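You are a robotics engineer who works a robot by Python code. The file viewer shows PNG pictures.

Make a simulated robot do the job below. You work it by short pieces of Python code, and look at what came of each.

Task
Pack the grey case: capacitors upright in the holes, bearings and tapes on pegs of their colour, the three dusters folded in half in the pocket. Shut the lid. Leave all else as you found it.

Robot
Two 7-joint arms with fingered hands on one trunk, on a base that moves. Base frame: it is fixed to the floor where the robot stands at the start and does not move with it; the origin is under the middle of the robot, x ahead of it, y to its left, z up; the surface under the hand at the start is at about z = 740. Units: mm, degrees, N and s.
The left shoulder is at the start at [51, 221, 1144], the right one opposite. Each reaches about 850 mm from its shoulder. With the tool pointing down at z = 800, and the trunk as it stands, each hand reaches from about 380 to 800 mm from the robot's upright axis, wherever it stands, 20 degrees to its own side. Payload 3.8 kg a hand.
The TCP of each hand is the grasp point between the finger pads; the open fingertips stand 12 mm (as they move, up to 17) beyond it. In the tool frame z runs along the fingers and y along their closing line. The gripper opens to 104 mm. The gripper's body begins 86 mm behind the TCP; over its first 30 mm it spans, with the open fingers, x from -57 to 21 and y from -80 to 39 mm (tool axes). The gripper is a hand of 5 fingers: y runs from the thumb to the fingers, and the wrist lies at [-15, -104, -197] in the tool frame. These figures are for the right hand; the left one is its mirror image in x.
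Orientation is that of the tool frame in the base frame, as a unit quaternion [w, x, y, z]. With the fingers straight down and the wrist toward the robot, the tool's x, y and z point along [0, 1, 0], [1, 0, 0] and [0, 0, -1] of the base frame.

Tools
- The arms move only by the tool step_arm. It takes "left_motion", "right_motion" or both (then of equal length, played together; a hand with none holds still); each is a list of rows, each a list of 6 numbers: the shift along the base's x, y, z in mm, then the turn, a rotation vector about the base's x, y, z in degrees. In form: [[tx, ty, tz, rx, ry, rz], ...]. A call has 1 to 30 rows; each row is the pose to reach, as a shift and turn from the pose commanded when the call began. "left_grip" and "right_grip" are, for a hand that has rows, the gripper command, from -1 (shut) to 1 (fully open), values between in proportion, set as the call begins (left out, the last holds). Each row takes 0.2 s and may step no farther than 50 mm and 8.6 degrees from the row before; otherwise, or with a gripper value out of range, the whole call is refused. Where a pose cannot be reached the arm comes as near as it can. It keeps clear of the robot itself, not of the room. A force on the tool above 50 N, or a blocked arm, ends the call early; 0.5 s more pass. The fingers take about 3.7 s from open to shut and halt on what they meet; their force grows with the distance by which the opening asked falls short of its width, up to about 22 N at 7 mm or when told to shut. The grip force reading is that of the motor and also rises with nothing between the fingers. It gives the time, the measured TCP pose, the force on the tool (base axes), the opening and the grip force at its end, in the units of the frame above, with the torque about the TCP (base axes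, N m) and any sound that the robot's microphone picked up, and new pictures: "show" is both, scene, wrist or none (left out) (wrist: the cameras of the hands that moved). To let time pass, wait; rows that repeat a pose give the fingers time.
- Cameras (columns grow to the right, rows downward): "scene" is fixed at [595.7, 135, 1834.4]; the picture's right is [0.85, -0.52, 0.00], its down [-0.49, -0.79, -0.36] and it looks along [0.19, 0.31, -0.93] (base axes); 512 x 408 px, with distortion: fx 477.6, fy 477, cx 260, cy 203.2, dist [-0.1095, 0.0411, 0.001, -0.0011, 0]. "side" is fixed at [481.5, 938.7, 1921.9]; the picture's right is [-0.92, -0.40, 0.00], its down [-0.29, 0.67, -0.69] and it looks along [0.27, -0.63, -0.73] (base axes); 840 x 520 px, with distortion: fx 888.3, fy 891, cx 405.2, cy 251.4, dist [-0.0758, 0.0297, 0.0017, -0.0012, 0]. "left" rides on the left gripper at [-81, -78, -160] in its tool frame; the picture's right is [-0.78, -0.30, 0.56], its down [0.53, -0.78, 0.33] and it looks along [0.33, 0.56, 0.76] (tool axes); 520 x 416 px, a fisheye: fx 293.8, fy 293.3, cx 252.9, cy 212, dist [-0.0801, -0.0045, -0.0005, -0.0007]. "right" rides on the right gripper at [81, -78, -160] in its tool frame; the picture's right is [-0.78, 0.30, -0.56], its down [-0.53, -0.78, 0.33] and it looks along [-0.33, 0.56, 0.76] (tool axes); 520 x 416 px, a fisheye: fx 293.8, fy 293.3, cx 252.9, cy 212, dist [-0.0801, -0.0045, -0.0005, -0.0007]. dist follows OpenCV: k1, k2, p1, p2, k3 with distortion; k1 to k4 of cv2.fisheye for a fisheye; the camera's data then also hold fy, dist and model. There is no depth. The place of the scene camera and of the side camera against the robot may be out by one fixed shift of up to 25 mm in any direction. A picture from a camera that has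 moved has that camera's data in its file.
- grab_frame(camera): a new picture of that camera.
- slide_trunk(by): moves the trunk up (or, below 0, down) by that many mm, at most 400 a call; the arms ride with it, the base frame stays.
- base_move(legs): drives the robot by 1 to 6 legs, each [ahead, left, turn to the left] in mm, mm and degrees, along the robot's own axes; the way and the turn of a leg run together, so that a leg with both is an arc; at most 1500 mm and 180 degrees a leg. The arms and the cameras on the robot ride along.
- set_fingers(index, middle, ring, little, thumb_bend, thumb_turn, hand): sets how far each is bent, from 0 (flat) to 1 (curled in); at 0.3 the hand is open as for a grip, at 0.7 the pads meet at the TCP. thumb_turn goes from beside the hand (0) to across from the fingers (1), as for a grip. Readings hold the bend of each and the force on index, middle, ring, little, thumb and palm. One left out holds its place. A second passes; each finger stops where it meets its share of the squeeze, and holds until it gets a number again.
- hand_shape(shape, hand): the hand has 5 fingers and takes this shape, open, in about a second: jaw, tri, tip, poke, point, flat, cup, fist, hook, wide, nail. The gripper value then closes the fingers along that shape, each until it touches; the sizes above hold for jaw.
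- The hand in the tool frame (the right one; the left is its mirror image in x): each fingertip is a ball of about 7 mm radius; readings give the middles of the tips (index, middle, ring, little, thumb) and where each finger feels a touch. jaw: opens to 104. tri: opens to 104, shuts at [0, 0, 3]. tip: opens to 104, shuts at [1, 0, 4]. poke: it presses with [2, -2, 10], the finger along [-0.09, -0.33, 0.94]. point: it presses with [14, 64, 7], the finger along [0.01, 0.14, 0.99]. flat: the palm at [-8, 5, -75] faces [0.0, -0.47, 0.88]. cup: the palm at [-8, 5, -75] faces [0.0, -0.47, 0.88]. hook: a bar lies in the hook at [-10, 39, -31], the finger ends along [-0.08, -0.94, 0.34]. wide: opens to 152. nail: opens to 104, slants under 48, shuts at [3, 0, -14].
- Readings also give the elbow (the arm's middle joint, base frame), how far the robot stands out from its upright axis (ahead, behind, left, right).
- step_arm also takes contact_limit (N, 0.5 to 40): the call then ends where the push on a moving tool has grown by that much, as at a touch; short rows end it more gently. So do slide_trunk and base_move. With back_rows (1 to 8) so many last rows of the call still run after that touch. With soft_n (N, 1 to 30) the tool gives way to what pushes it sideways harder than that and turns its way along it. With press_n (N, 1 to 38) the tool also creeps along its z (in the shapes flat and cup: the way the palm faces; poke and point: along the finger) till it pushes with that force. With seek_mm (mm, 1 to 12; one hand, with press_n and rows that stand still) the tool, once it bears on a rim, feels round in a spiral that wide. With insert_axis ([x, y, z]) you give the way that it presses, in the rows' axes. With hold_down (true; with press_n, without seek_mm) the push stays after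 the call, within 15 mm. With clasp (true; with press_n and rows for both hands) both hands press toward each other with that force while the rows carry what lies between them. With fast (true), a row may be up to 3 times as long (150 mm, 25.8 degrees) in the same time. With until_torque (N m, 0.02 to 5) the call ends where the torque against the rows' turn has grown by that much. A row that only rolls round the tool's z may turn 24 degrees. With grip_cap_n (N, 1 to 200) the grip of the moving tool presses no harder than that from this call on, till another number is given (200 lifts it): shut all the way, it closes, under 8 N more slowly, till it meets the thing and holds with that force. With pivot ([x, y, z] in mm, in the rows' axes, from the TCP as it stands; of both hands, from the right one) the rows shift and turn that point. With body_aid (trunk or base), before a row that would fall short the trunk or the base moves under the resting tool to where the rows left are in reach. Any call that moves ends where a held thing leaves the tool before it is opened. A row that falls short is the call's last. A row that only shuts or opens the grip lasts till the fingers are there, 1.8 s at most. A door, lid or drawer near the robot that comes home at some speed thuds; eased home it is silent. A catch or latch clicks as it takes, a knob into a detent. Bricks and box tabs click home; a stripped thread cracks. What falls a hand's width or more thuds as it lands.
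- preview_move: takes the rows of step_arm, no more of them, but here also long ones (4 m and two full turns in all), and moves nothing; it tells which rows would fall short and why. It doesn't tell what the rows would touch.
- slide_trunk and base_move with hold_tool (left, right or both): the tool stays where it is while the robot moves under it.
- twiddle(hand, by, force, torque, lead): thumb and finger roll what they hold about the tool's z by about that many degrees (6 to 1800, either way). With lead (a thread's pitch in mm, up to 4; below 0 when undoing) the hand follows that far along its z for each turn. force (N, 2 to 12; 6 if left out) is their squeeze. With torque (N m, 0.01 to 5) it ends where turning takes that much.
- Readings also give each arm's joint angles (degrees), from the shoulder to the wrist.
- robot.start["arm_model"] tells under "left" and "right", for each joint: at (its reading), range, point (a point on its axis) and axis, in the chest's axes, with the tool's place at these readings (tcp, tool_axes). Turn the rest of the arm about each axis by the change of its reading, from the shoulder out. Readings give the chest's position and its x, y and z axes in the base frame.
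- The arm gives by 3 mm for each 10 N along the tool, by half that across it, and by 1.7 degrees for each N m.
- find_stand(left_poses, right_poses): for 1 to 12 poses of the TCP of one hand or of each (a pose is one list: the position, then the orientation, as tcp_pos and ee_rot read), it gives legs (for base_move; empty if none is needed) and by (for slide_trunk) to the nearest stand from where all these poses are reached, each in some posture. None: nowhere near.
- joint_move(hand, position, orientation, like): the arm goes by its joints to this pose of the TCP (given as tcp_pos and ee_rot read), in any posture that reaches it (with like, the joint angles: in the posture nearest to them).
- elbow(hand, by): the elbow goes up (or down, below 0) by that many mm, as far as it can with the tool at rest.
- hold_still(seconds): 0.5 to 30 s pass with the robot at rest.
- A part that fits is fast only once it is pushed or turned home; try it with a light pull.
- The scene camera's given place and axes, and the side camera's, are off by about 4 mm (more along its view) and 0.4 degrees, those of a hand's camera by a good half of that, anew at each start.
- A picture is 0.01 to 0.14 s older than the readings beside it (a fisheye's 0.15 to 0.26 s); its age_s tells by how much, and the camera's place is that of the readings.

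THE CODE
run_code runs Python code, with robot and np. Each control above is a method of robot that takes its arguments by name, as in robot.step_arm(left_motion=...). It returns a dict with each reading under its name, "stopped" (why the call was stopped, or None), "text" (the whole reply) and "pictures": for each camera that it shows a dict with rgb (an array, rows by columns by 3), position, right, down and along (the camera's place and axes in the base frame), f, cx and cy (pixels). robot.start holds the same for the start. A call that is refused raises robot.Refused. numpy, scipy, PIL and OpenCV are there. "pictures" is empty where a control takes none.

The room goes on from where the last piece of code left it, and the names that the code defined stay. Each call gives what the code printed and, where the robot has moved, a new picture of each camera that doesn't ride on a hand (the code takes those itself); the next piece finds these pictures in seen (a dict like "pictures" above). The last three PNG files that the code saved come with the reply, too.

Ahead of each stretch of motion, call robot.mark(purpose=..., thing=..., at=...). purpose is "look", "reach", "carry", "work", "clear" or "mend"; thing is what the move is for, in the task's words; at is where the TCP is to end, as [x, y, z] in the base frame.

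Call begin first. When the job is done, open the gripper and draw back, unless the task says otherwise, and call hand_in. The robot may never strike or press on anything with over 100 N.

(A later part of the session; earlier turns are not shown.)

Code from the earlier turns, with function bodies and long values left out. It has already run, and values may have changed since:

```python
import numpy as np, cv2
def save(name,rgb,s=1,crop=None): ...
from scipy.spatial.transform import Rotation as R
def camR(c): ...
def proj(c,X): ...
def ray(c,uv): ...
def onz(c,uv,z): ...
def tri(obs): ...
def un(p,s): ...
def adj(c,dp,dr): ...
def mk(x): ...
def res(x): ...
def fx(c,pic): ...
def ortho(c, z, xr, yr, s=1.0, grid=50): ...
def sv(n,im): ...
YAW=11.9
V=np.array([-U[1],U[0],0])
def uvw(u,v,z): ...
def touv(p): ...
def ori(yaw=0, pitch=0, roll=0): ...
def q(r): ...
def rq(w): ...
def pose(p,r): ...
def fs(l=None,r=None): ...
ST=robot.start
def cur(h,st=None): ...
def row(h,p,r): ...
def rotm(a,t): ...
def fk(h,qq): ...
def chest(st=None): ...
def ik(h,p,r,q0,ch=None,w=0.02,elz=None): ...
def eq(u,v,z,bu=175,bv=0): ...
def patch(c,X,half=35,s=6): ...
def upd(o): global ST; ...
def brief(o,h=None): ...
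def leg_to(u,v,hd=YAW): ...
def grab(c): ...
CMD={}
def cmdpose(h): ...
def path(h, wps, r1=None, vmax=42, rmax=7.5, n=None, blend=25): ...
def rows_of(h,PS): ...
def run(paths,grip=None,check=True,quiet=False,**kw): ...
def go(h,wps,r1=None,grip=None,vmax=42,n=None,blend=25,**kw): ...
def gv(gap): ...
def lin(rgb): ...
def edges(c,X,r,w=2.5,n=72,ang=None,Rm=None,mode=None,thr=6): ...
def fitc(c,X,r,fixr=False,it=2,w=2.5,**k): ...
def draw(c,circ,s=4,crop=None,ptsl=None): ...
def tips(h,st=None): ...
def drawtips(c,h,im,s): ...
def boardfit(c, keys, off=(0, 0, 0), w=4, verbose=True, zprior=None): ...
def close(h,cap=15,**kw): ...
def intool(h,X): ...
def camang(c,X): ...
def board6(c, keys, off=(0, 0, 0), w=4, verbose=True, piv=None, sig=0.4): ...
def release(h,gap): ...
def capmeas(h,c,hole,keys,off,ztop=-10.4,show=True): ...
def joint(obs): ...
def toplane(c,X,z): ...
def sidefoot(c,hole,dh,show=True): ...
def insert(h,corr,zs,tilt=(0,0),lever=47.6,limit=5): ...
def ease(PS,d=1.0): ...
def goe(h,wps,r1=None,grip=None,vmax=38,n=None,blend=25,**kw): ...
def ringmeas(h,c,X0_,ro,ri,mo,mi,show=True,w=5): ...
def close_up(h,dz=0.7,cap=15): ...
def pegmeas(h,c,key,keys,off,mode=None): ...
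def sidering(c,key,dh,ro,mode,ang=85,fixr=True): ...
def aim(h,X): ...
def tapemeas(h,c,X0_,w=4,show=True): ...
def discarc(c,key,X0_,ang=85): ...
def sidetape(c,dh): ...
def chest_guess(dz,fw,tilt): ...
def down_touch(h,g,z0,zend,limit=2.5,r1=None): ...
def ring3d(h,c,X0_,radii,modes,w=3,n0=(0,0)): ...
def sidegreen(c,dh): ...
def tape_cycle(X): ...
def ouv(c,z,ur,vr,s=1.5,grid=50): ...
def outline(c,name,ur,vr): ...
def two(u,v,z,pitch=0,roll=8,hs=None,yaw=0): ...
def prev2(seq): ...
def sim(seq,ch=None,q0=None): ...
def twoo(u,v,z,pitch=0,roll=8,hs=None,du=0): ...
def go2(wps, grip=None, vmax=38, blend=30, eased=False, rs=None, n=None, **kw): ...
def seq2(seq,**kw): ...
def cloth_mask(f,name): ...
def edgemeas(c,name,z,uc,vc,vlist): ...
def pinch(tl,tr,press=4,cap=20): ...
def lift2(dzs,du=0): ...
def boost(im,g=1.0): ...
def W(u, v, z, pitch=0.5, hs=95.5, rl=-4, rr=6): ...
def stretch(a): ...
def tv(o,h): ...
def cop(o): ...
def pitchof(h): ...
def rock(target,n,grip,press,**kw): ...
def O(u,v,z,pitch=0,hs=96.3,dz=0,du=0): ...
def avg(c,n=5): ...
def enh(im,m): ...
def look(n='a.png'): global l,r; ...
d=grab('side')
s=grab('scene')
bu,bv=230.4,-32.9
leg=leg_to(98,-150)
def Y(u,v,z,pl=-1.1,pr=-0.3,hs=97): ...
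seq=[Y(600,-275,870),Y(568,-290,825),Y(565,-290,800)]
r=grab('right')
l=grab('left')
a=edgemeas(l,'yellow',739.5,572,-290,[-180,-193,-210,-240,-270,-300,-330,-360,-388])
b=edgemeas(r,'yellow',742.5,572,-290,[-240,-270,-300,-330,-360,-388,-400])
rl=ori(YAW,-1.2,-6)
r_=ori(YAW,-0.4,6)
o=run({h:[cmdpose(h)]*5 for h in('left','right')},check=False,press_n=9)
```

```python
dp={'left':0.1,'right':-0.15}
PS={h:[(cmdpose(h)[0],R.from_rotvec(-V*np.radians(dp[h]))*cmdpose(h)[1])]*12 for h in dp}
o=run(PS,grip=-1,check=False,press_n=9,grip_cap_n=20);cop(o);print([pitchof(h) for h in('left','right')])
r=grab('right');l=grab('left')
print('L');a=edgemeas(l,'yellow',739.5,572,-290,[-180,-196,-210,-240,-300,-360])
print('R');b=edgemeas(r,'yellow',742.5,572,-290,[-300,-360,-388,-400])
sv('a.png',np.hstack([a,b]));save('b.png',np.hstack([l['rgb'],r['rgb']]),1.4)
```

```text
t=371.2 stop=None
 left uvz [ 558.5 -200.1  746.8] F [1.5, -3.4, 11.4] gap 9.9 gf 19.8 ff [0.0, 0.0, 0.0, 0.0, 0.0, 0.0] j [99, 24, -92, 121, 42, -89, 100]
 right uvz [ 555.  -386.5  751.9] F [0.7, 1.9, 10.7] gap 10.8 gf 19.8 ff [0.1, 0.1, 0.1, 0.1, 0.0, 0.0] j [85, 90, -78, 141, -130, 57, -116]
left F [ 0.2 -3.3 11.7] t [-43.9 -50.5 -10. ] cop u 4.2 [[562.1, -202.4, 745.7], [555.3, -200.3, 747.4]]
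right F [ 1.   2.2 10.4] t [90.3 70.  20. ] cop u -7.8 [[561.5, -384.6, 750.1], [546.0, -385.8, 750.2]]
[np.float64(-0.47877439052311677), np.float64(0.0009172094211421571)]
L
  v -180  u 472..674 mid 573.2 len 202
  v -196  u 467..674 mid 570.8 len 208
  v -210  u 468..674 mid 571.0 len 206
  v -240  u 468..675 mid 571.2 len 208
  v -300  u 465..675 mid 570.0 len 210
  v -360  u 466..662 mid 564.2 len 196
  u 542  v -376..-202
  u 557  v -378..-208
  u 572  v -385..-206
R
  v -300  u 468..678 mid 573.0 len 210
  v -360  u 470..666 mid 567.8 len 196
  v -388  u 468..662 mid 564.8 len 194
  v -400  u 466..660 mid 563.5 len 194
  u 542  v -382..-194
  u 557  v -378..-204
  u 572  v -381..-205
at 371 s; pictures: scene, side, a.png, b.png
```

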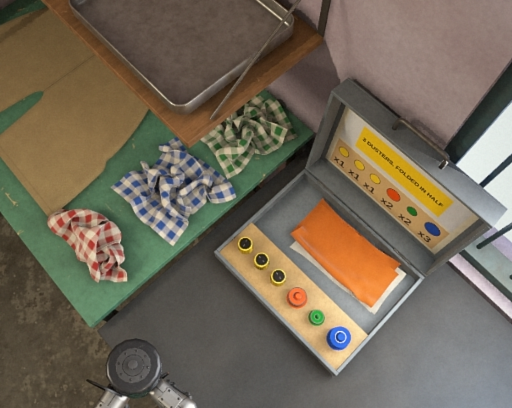

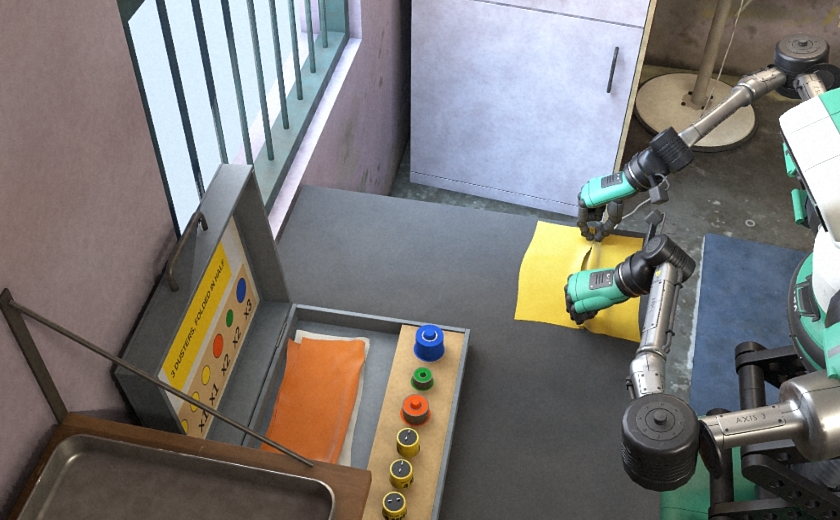

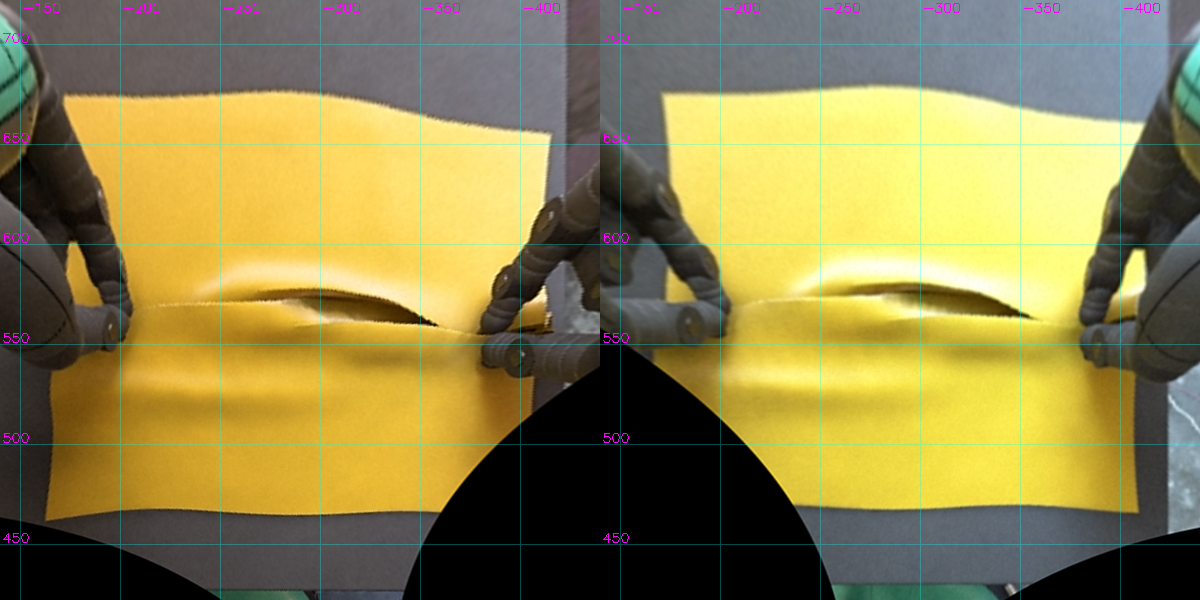

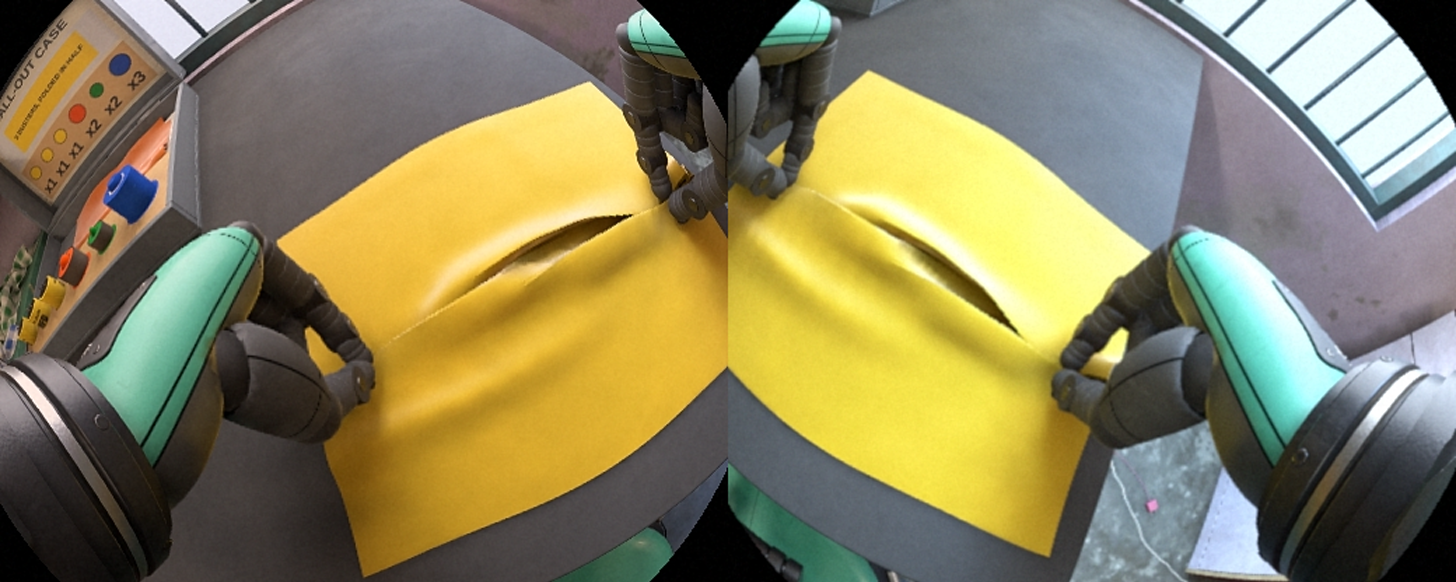

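```python
print(ST['left_fingertips'],ST['right_fingertips'])
save('c.png',np.hstack([l['rgb'][200:320,200:340],r['rgb'][200:320,180:320]]),5)
CMD.clear()
robot.mark(purpose='carry',thing='yellow duster',at=[float(x) for x in uvw(960,160,775)])
o=lift2([4,9,15,21,24,24.5],du=3)
r=grab('right');l=grab('left')
save('b.png',np.hstack([l['rgb'],r['rgb']]),1.4)
for h in('left','right'): print(o[h+'_fingertips'])
```

```text
[[-2.2, 3.6, 1.3], [8.1, -2.1, -59.0], [25.2, -5.3, -64.5], [36.4, -6.3, -71.1], [-0.3, -3.3, -0.5]] [[1.6, 6.5, 2.0], [-8.7, -1.3, -58.9], [-24.7, -4.0, -65.9], [-37.1, -5.6, -71.4], [0.5, -9.0, 1.8]]
t=372.4 stop=stopped in row 5 (left hand): the held thing left the tool; the commanded pose is now the measured one
 left uvz [ 560.7 -198.1  762.7] F [0.7, -0.4, -0.5] gap 1.8 gf 0.0 ff [0.0, 0.1, 0.0, 0.1, 0.0, 0.1] j [100, 24, -90, 121, 44, -91, 99]
 right uvz [ 557.6 -388.5  769.7] F [0.4, -0.5, 0.3] gap 8.1 gf 19.5 ff [0.0, 0.0, 0.1, 0.0, 0.0, 0.0] j [87, 90, -76, 141, -125, 59, -118]
[[-1.4, 6.8, 4.2], [9.6, -3.9, -50.5], [25.8, -6.5, -58.0], [36.2, -9.7, -64.4], [0.9, -6.0, 1.8]]
[[1.8, 5.6, 2.0], [-8.7, -1.3, -58.9], [-24.7, -4.0, -65.9], [-37.1, -5.6, -71.4], [1.7, -10.6, 1.7]]
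at 373 s; pictures: scene, side, c.png, b.png
```

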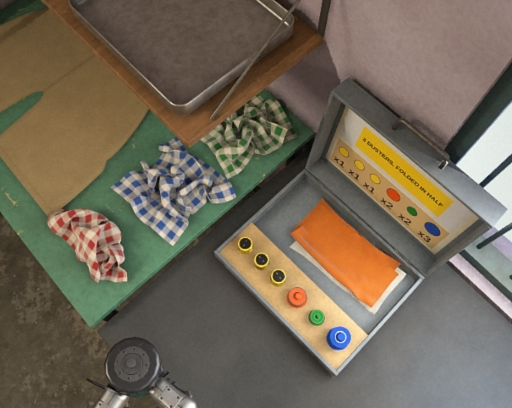

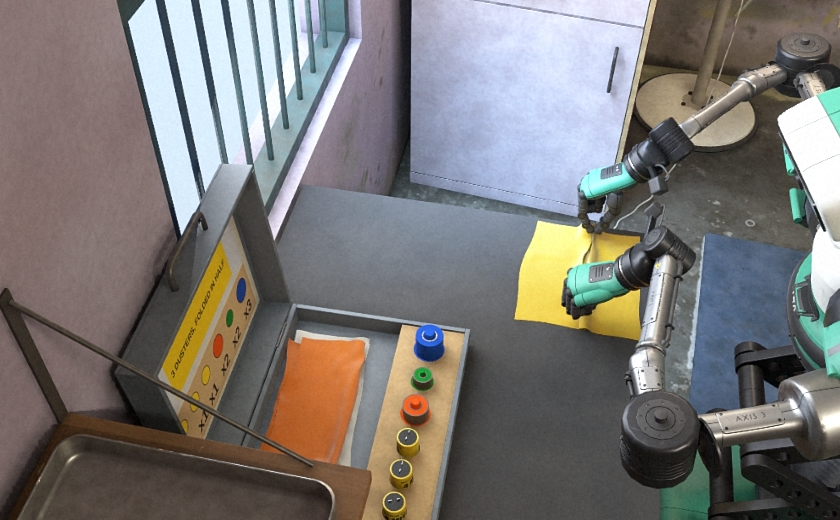

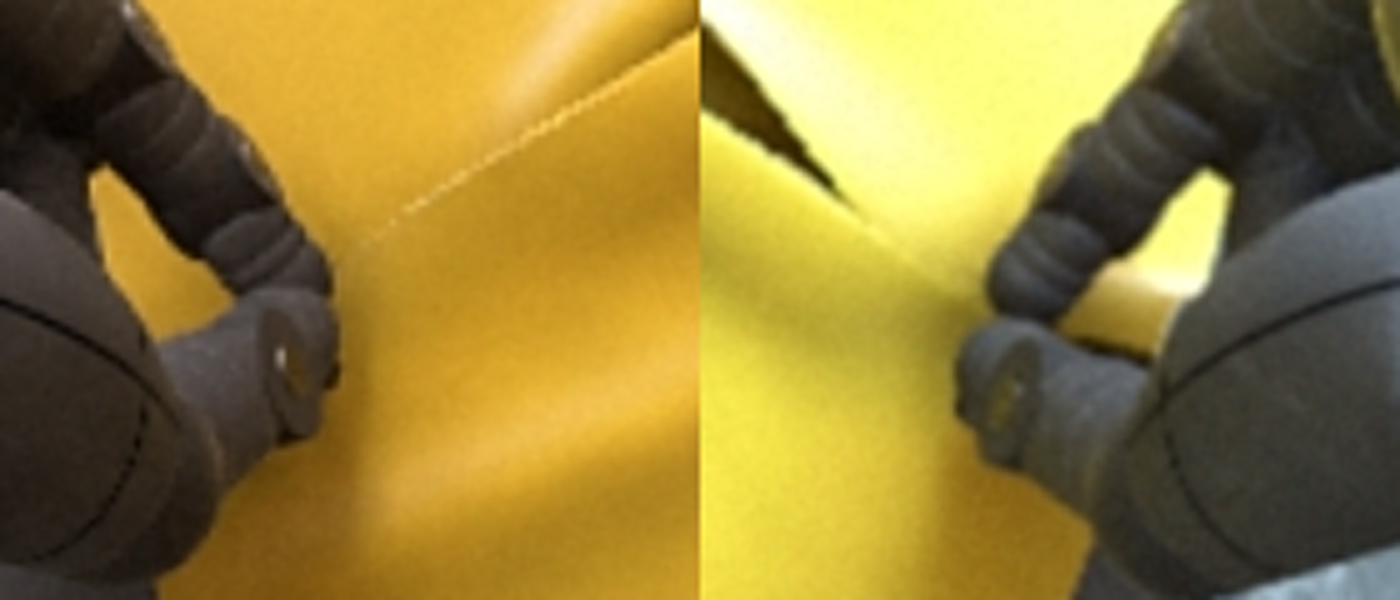

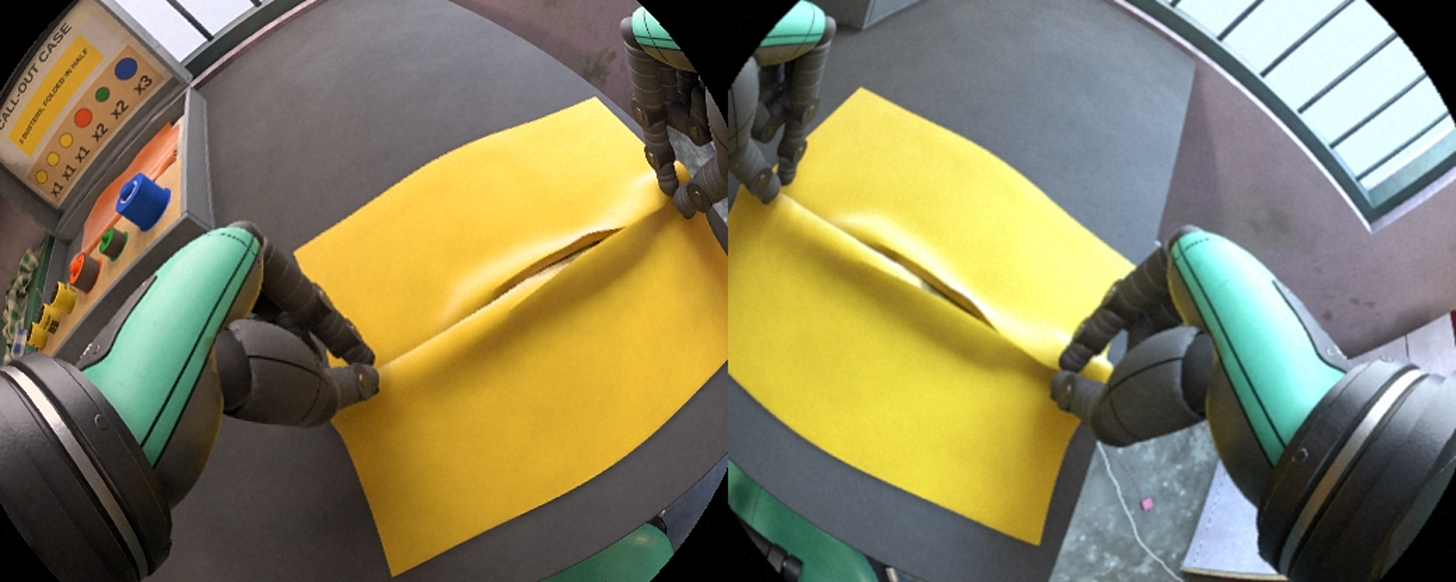

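```python
robot.mark(purpose='mend',thing='yellow duster',at=[float(x) for x in uvw(560,-197,749)])
CMD.clear()
rl=ori(YAW,-0.9,-6);r_=ori(YAW,-0.3,6)
o=go2({'left':[uvw(559.5,-197.5,750.5)],'right':[uvw(555.5,-388,754.5)]},rs={'left':rl,'right':r_},n=3)
o=run({h:[cmdpose(h)]*11 for h in('left','right')},grip=gv(54),check=False,press_n=6);cop(o)
r=grab('right');l=grab('left')
print('L');a=edgemeas(l,'yellow',739.5,572,-290,[-180,-196,-210,-240,-300,-360])
print('R');b=edgemeas(r,'yellow',742.5,572,-290,[-300,-360,-388,-400])
sv('a.png',np.hstack([a,b]));save('b.png',np.hstack([l['rgb'],r['rgb']]),1.4)
```

```text
t=374.0 stop=None
 left uvz [ 559.7 -197.9  750.7] F [0.7, -0.4, -0.1] gap 0.0 gf 20.2 ff [0.1, 0.0, 0.0, 0.0, 0.1, 0.0] j [99, 24, -91, 121, 43, -90, 99]
 right uvz [ 555.9 -388.1  755.2] F [0.3, -0.8, 2.5] gap 4.6 gf 19.5 ff [0.0, 0.0, 0.0, 0.1, 0.1, 0.0] j [85, 90, -77, 141, -128, 58, -116]
 elbows [471.3 165.4 951. ] [ 227.  -659.   995.2]
t=377.7 stop=None
 left uvz [ 559.6 -198.8  748. ] F [1.2, -1.4, 6.1] gap 17.9 gf 0.5 ff [0.0, 0.0, 0.0, 0.0, 0.1, 0.0] j [98, 24, -91, 121, 42, -90, 99]
 right uvz [ 555.8 -388.1  753.6] F [0.3, -1.0, 5.8] gap 53.8 gf 0.0 ff [0.0, 0.0, 0.1, 0.0, 0.1, 0.1] j [84, 90, -77, 141, -129, 57, -116]
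left F [ 0.3 -1.3  6.4] t [-12.    4.1   0. ] cop u -1.1 [[569.2, -200.5, 744.6], [545.8, -200.1, 745.8]]
right F [-0.  -0.5  5.5] t [ -7.  -52.6   0. ] cop u 9.6 [[590.7, -387.8, 750.7], [520.8, -388.3, 751.2]]
L
  v -180  u 578..666 mid 621.8 len 88
  v -196  u 496..666 mid 581.0 len 170
  v -210  u 494..667 mid 580.8 len 172
  v -240  u 488..670 mid 579.2 len 182
  v -300  u 480..674 mid 576.5 len 194
  v -360  u 475..664 mid 569.2 len 188
  u 542  v -406..-208
  u 557  v -409..-220
  u 572  v -410..-192
R
  v -300  u 482..675 mid 578.8 len 192
  v -360  u 478..666 mid 572.2 len 188
  v -388  u 474..664 mid 569.2 len 190
  v -400  u 472..664 mid 568.0 len 192
  u 542  v -406..-206
  u 557  v -408..-214
  u 572  v -410..-174
at 378 s; pictures: scene, side, a.png, b.png
```

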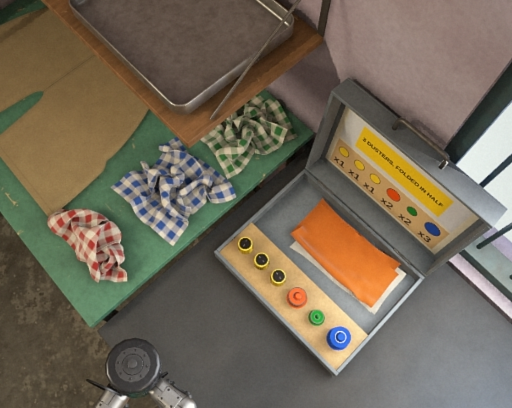

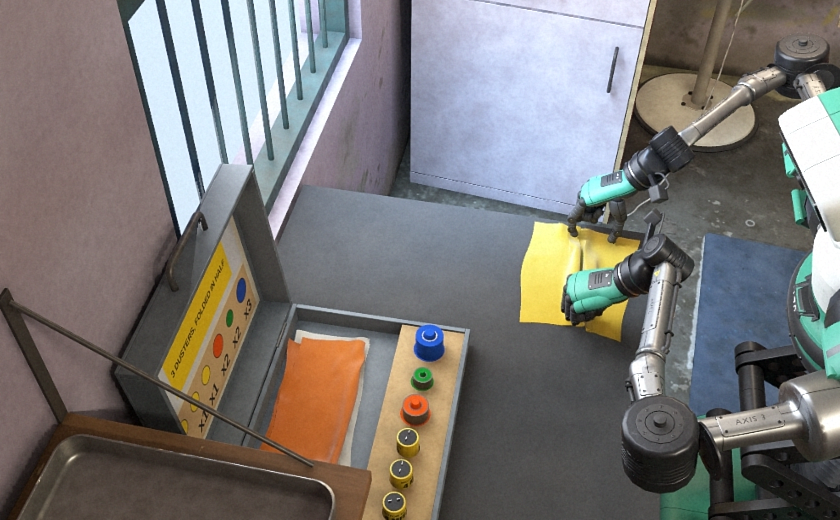

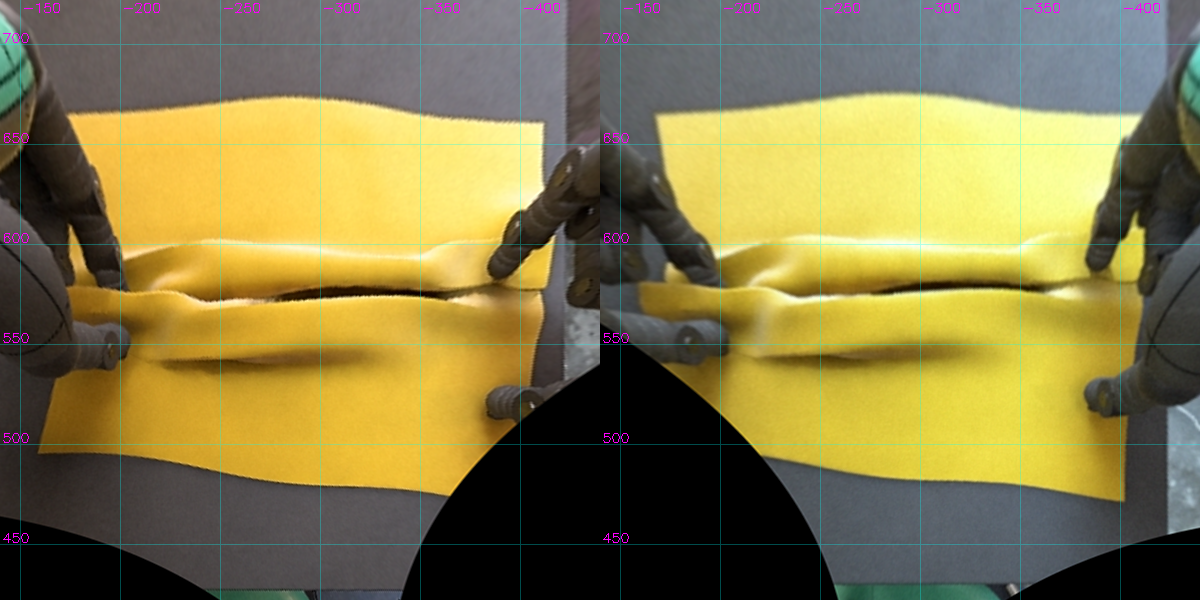

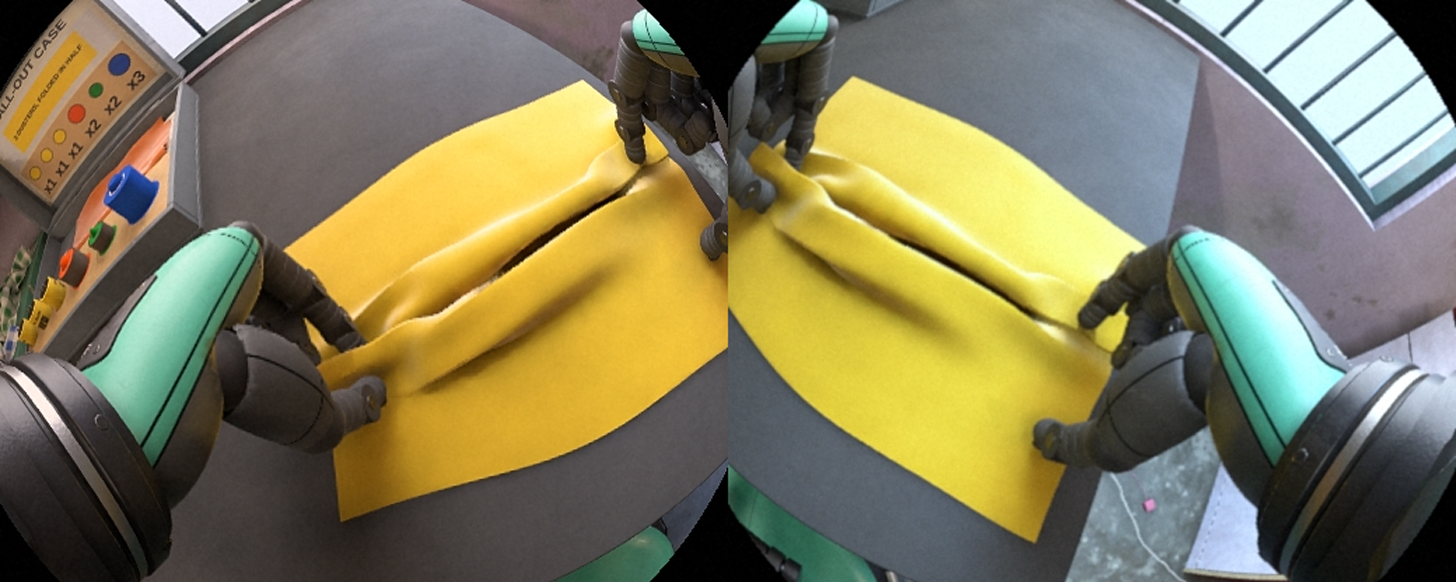

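```python
CMD.clear()
rl=ori(YAW,-6,-6);r_=ori(YAW,-6,6)
o=go2({'left':[uvw(560,-198,785),uvw(622,-197,788),uvw(622,-197,754)],'right':[uvw(556,-388,789),uvw(620,-388,792),uvw(620,-388,758.5)]},rs={'left':rl,'right':r_},vmax=16,blend=14,grip=gv(38))
print([np.round([touv(t) for t in tips(h)],1)[[0,4]].tolist() for h in('left','right')])
r=grab('right');l=grab('left')
print('L');a=edgemeas(l,'yellow',739.5,590,-290,[-196,-210,-240,-300,-360])
print('R');b=edgemeas(r,'yellow',742.5,590,-290,[-300,-360,-388,-400])
sv('a.png',np.hstack([a,b]))
```

```text
t=379.9 stop=None
 left uvz [ 621.8 -196.3  751.3] F [0.8, -0.8, 0.8] gap 38.6 gf 0.1 ff [0.0, 0.0, 0.1, 0.0, 0.0, 0.0] j [98, 23, -87, 107, 50, -83, 87]
 right uvz [ 619.4 -387.9  756.6] F [0.4, -0.5, 0.7] gap 37.3 gf 0.0 ff [0.1, 0.1, 0.1, 0.1, 0.0, 0.1] j [86, 76, -73, 124, -118, 65, -126]
 elbows [472.7 162.8 952.2] [ 291.5 -643.   972.1]
[[[647.1, -196.2, 744.9], [593.3, -196.4, 751.3]], [[645.3, -387.5, 750.1], [592.0, -387.6, 756.6]]]
L
  v -196  u 504..644 mid 574.2 len 140
  v -210  u 498..666 mid 582.5 len 168
  v -240  u 490..670 mid 579.8 len 180
  v -300  u 481..674 mid 577.2 len 192
  v -360  u 520..664 mid 592.0 len 145
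  u 560  v -388..-175
  u 575  v -386..-203
  u 590  v -382..-197
R
  v -300  u 484..677 mid 580.5 len 193
  v -360  u 487..668 mid 577.8 len 182
  v -388  u 500..640 mid 570.5 len 140
  v -400  u 505..658 mid 581.2 len 152
  u 560  v -409..-211
  u 575  v -410..-198
  u 590  v -384..-196
at 380 s; pictures: scene, side, a.png
```

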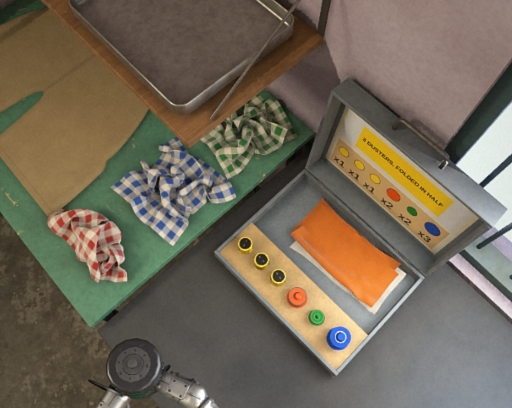

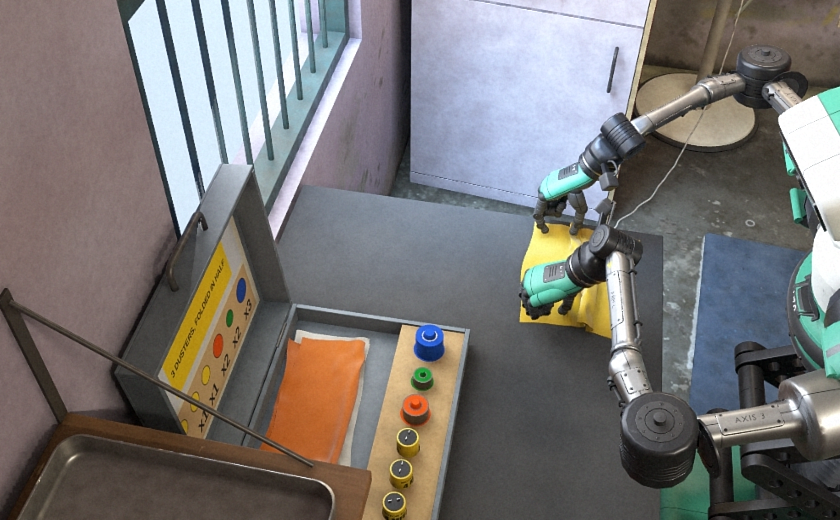

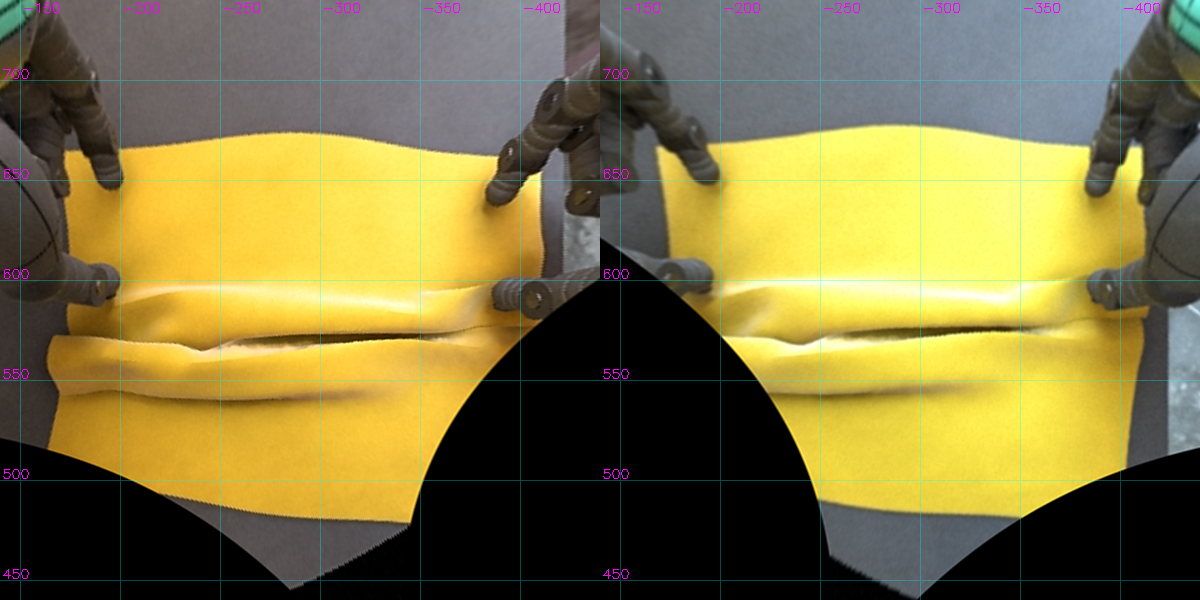

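```python
PS={}
for h,du in(('left',92),('right',80)):
    p,rr=cur(h);CMD.pop(h,None)
    PS[h]=[(p+uvw(du*t,0,-0.5),rr) for t in(0,0.06,0.18,0.32,0.46,0.6,0.74,0.87,0.97,1)]
o=run(PS,press_n=2.5)
d=grab('side');r=grab('right');l=grab('left')
print('S');a=edgemeas(d,'yellow',739.5,620,-290,[-196,-240,-300,-360,-388])
sv('a.png',a);save('b.png',np.hstack([l['rgb'],r['rgb']]),1.4)
```

```text
t=382.4 stop=None
 left uvz [ 711.  -197.4  751.4] F [-3.9, -1.5, 6.1] gap 40.5 gf 0.0 ff [0.0, 0.1, 0.0, 0.0, 0.1, 0.0] j [98, 17, -84, 86, 52, -76, 74]
 right uvz [ 698.2 -387.3  756.9] F [-3.5, -0.9, 5.2] gap 37.0 gf 0.1 ff [0.1, 0.0, 0.0, 0.0, 0.1, 0.0] j [88, 63, -72, 105, -116, 65, -134]
S
  v -196  u 577..759 mid 668.0 len 182
  v -240  u 593..672 mid 632.8 len 80
  u 590  v -232..-166
  u 605  v -269..-164
  u 620  v -297..-166
at 382 s; pictures: scene, side, a.png, b.png
```

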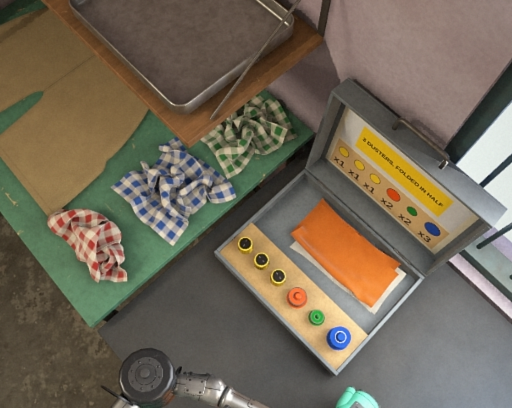

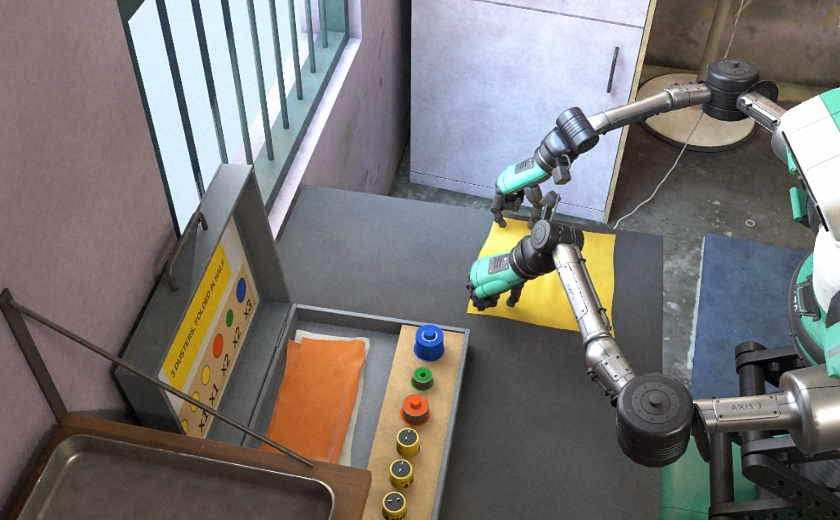

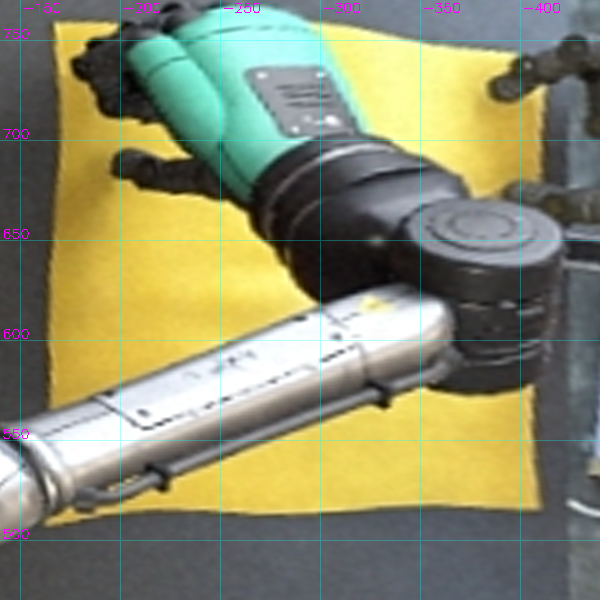

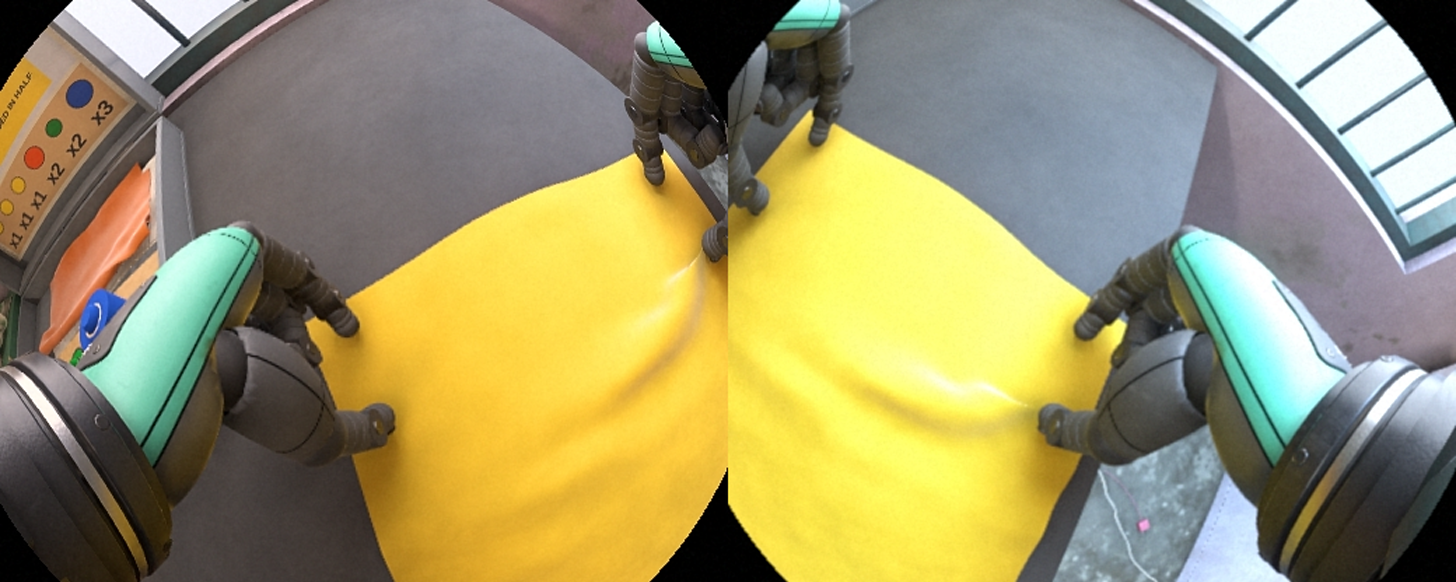

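```python
p,rr=cur('right');pl,rl_=cur('left');CMD.clear()
Rr_=lambda a:R.from_rotvec(-V*np.radians(a))*rr
PS={'right':[(p+uvw(du,0,dz),Rr_(a)) for du,dz,a in((1,1.7,-4),(3,3.5,-8),(8,4.3,-10),(16,4.3,-10),(24,4.3,-10),(29,4.3,-10),(30,4.3,-10))],
    'left':[(pl+uvw(du,0,0),rl_) for du in(0,0,1,3,5,6,6)]}
o=run(PS,press_n=2.5)
d=grab('side');r=grab('right');l=grab('left')
a=ouv(d,739.5,(480,800),(-440,-140),2)[0]
sv('a.png',a);save('b.png',np.hstack([l['rgb'],r['rgb']]),1.4)
```

```text
t=384.3 stop=None
 left uvz [ 718.  -196.2  751.9] F [-0.8, -0.9, 1.4] gap 39.8 gf 0.1 ff [0.0, 0.0, 0.1, 0.0, 0.1, 0.0] j [98, 17, -84, 85, 52, -75, 72]
 right uvz [ 727.5 -386.9  760.5] F [-4.7, -1.5, 8.4] gap 35.2 gf 0.1 ff [0.1, 0.1, 0.0, 0.1, 0.0, 0.0] j [92, 52, -72, 87, -108, 75, -143]
at 384 s; pictures: scene, side, a.png, b.png
```

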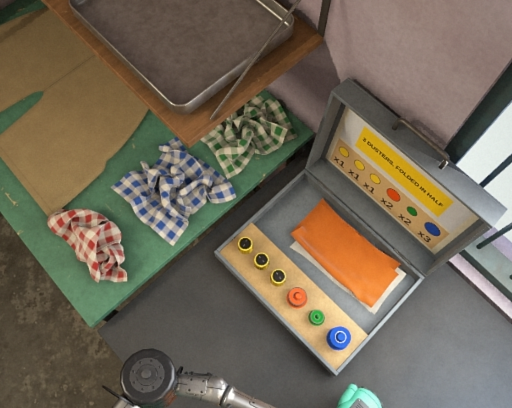

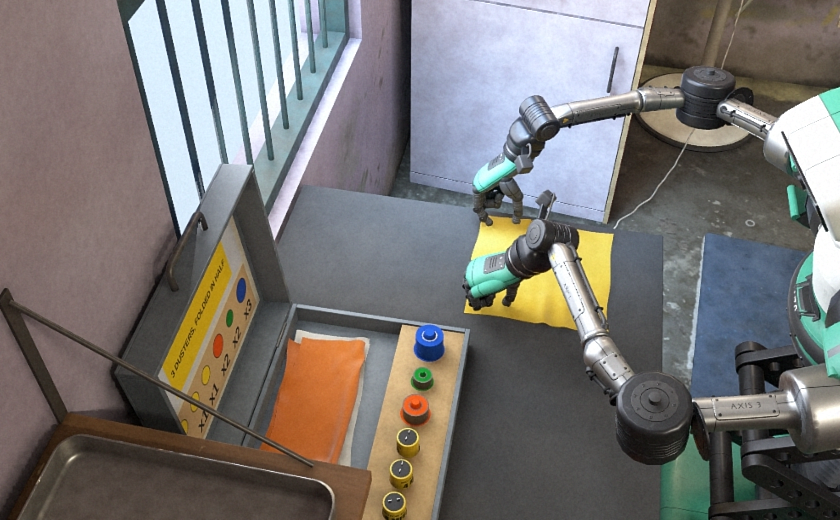

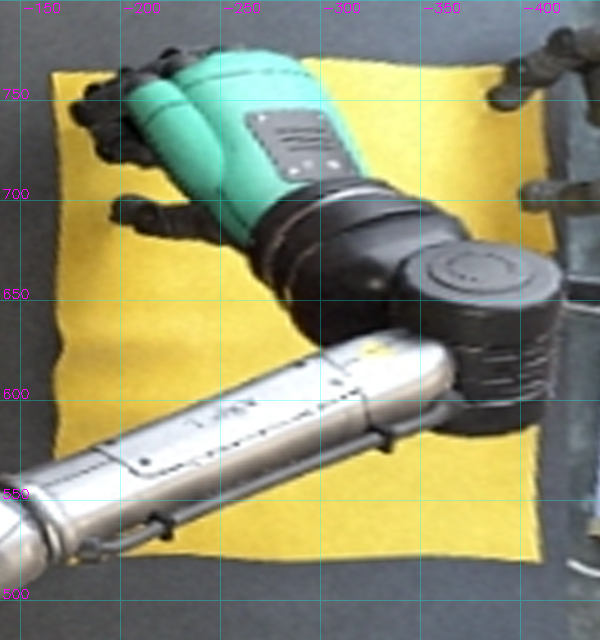

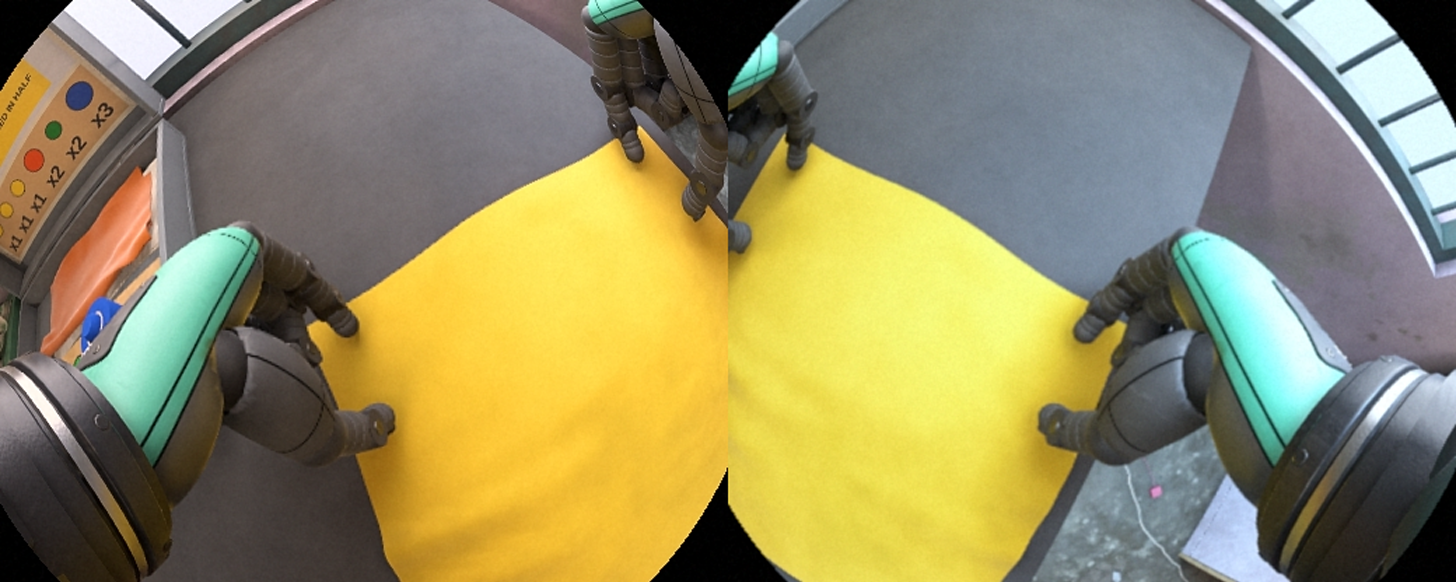

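```python
CMD.clear()
robot.mark(purpose='reach',thing='yellow duster',at=[float(x) for x in uvw(637,-197,749)])
rl=ori(YAW,-1.0,-6);r_=ori(YAW,-0.3,6)
o=go2({'left':[uvw(716,-196,785),uvw(637,-196,795),uvw(637,-196,775)],'right':[uvw(725,-387,792),uvw(640,-388,799),uvw(640,-388,779)]},rs={'left':rl,'right':r_},vmax=22,blend=18,eased=True)
r=grab('right');l=grab('left')
print('L');a=edgemeas(l,'yellow',739.5,641,-290,[-185,-196,-210,-240,-300,-360])
print('R');b=edgemeas(r,'yellow',742.5,641,-290,[-300,-360,-388,-400])
sv('a.png',np.hstack([a,b]))
for h in('left','right'): print(o[h+'_fingertips'],tv(o,h),touv(np.array(o[h+'_contact_force'])),pitchof(h))
```

```text
t=386.2 stop=None
 left uvz [ 638.6 -196.   773.2] F [0.4, -0.3, -0.3] gap 38.4 gf 0.0 ff [0.0, 0.0, 0.1, 0.0, 0.1, 0.1] j [99, 23, -85, 107, 47, -85, 86]
 right uvz [ 641.2 -388.2  774.9] F [0.5, -0.7, 0.3] gap 37.0 gf 0.1 ff [0.1, 0.0, 0.0, 0.1, 0.1, 0.0] j [86, 75, -70, 124, -122, 63, -125]
 elbows [474.2 160.7 954.9] [ 292.5 -643.2  971. ]
L
  v -185  u 522..760 mid 641.2 len 238
  v -196  u 524..760 mid 642.0 len 237
  v -210  u 524..761 mid 642.8 len 236
  v -240  u 525..763 mid 644.0 len 238
  v -300  u 522..768 mid 645.0 len 245
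  v -360  u 526..762 mid 643.8 len 236
  u 611  v -396..-185
  u 626  v -401..-193
  u 641  v -412..-172
R
  v -300  u 526..772 mid 649.0 len 246
  v -360  u 530..768 mid 648.5 len 238
  v -388  u 528..768 mid 648.0 len 239
  v -400  u 528..766 mid 647.2 len 238
  u 611  v -410..-179
  u 626  v -388..-183
  u 641  v -412..-171
[[-0.4, 25.6, 3.9], [9.1, -3.6, -48.1], [24.9, -7.3, -55.7], [35.2, -7.3, -61.8], [0.2, -28.3, 2.9]] [ 53.    9.3 -10. ] [ 0.3 -0.4 -0.3] -1.5964833200280368
[[-0.1, 25.2, 4.6], [-9.4, -5.1, -47.0], [-25.4, -7.6, -54.9], [-35.9, -8.6, -61.6], [0.0, -27.3, 3.0]] [75.2 65.9 70. ] [ 0.3 -0.8  0.3] -0.5287338730857406
at 386 s; pictures: scene, side, a.png
```

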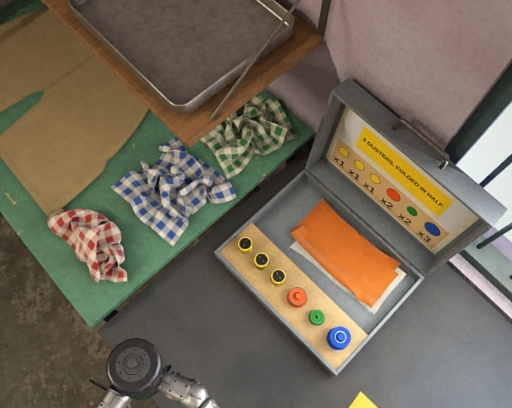

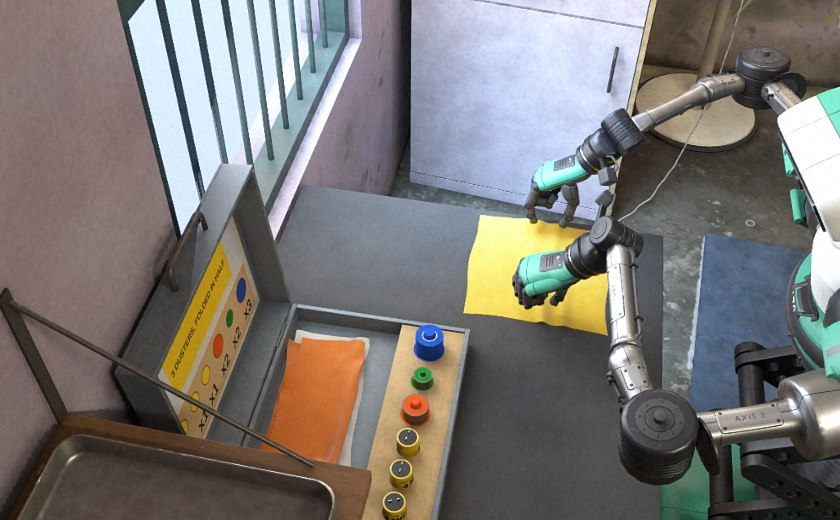

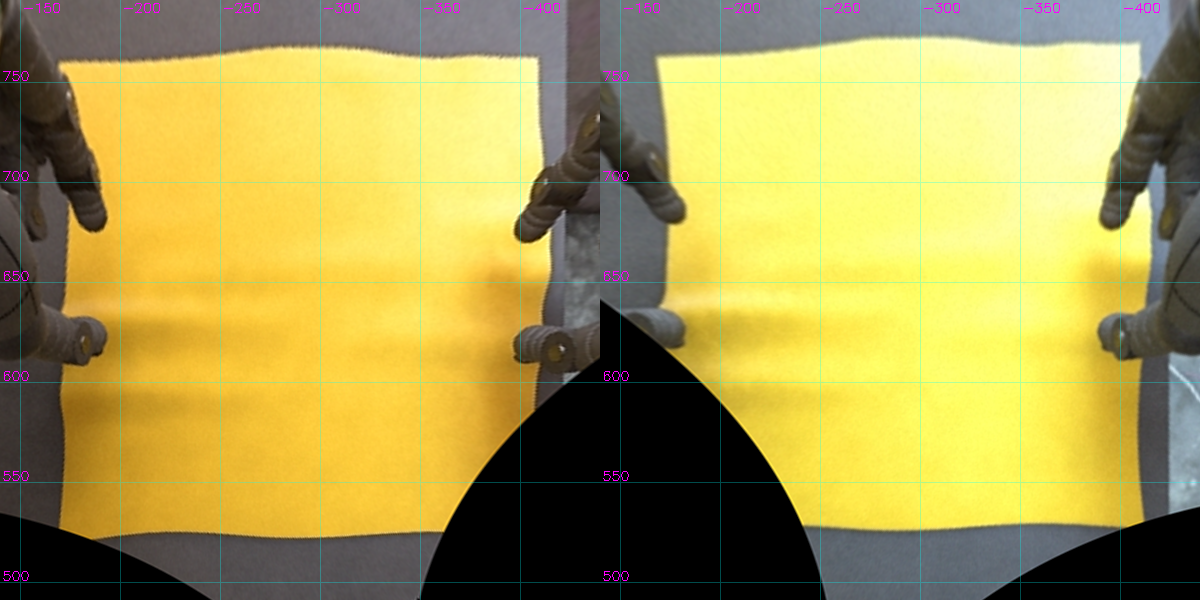

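```python
T0={'left':np.array([50,15.,-10]),'right':np.array([70,55.,70])};F0={'left':np.array([.4,-.4,-.3]),'right':np.array([.3,-.7,.3])}
rl=ori(YAW,-0.7,-6);r_=ori(YAW,-0.1,6)
o=go2({'left':[uvw(638.5,-196.5,752)],'right':[uvw(644.5,-386,756.5)]},rs={'left':rl,'right':r_},vmax=12)
o=run({h:[cmdpose(h)]*5 for h in('left','right')},check=False,press_n=8)
cop(o);print([pitchof(h) for h in('left','right')])
```

```text
t=387.3 stop=None
 left uvz [ 640.  -196.6  751.4] F [0.1, -0.1, -0.3] gap 38.4 gf 0.2 ff [0.0, 0.0, 0.0, 0.0, 0.0, 0.0] j [97, 23, -87, 107, 43, -83, 87]
 right uvz [ 645.7 -386.3  754. ] F [-0.2, -1.0, 4.0] gap 36.6 gf 0.0 ff [0.1, 0.0, 0.0, 0.0, 0.0, 0.0] j [83, 74, -72, 122, -126, 60, -123]
 elbows [472.5 161.  944. ] [ 296.  -641.8  963.9]
t=388.7 stop=None
 left uvz [ 640.2 -196.7  748.7] F [0.3, 1.1, 8.7] gap 39.1 gf 0.1 ff [0.0, 0.0, 0.0, 0.1, 0.1, 0.0] j [96, 23, -87, 107, 42, -82, 87]
 right uvz [ 645.9 -385.6  753.8] F [0.0, -1.1, 7.5] gap 37.5 gf 0.0 ff [0.0, 0.1, 0.0, 0.0, 0.0, 0.0] j [83, 74, -72, 122, -126, 60, -123]
left F [0.1 1.4 9. ] t [  17.4 -131.4   20. ] cop u 14.5 [[665.8, -197.5, 744.7], [611.9, -196.9, 746.0]]
right F [-0.5 -0.4  7.2] t [-43.7  21.2 -50. ] cop u -2.1 [[671.1, -385.2, 749.3], [618.6, -385.2, 750.7]]
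[np.float64(-0.4669488579780107), np.float64(0.2039322114336072)]
at 389 s; pictures: scene, side
```

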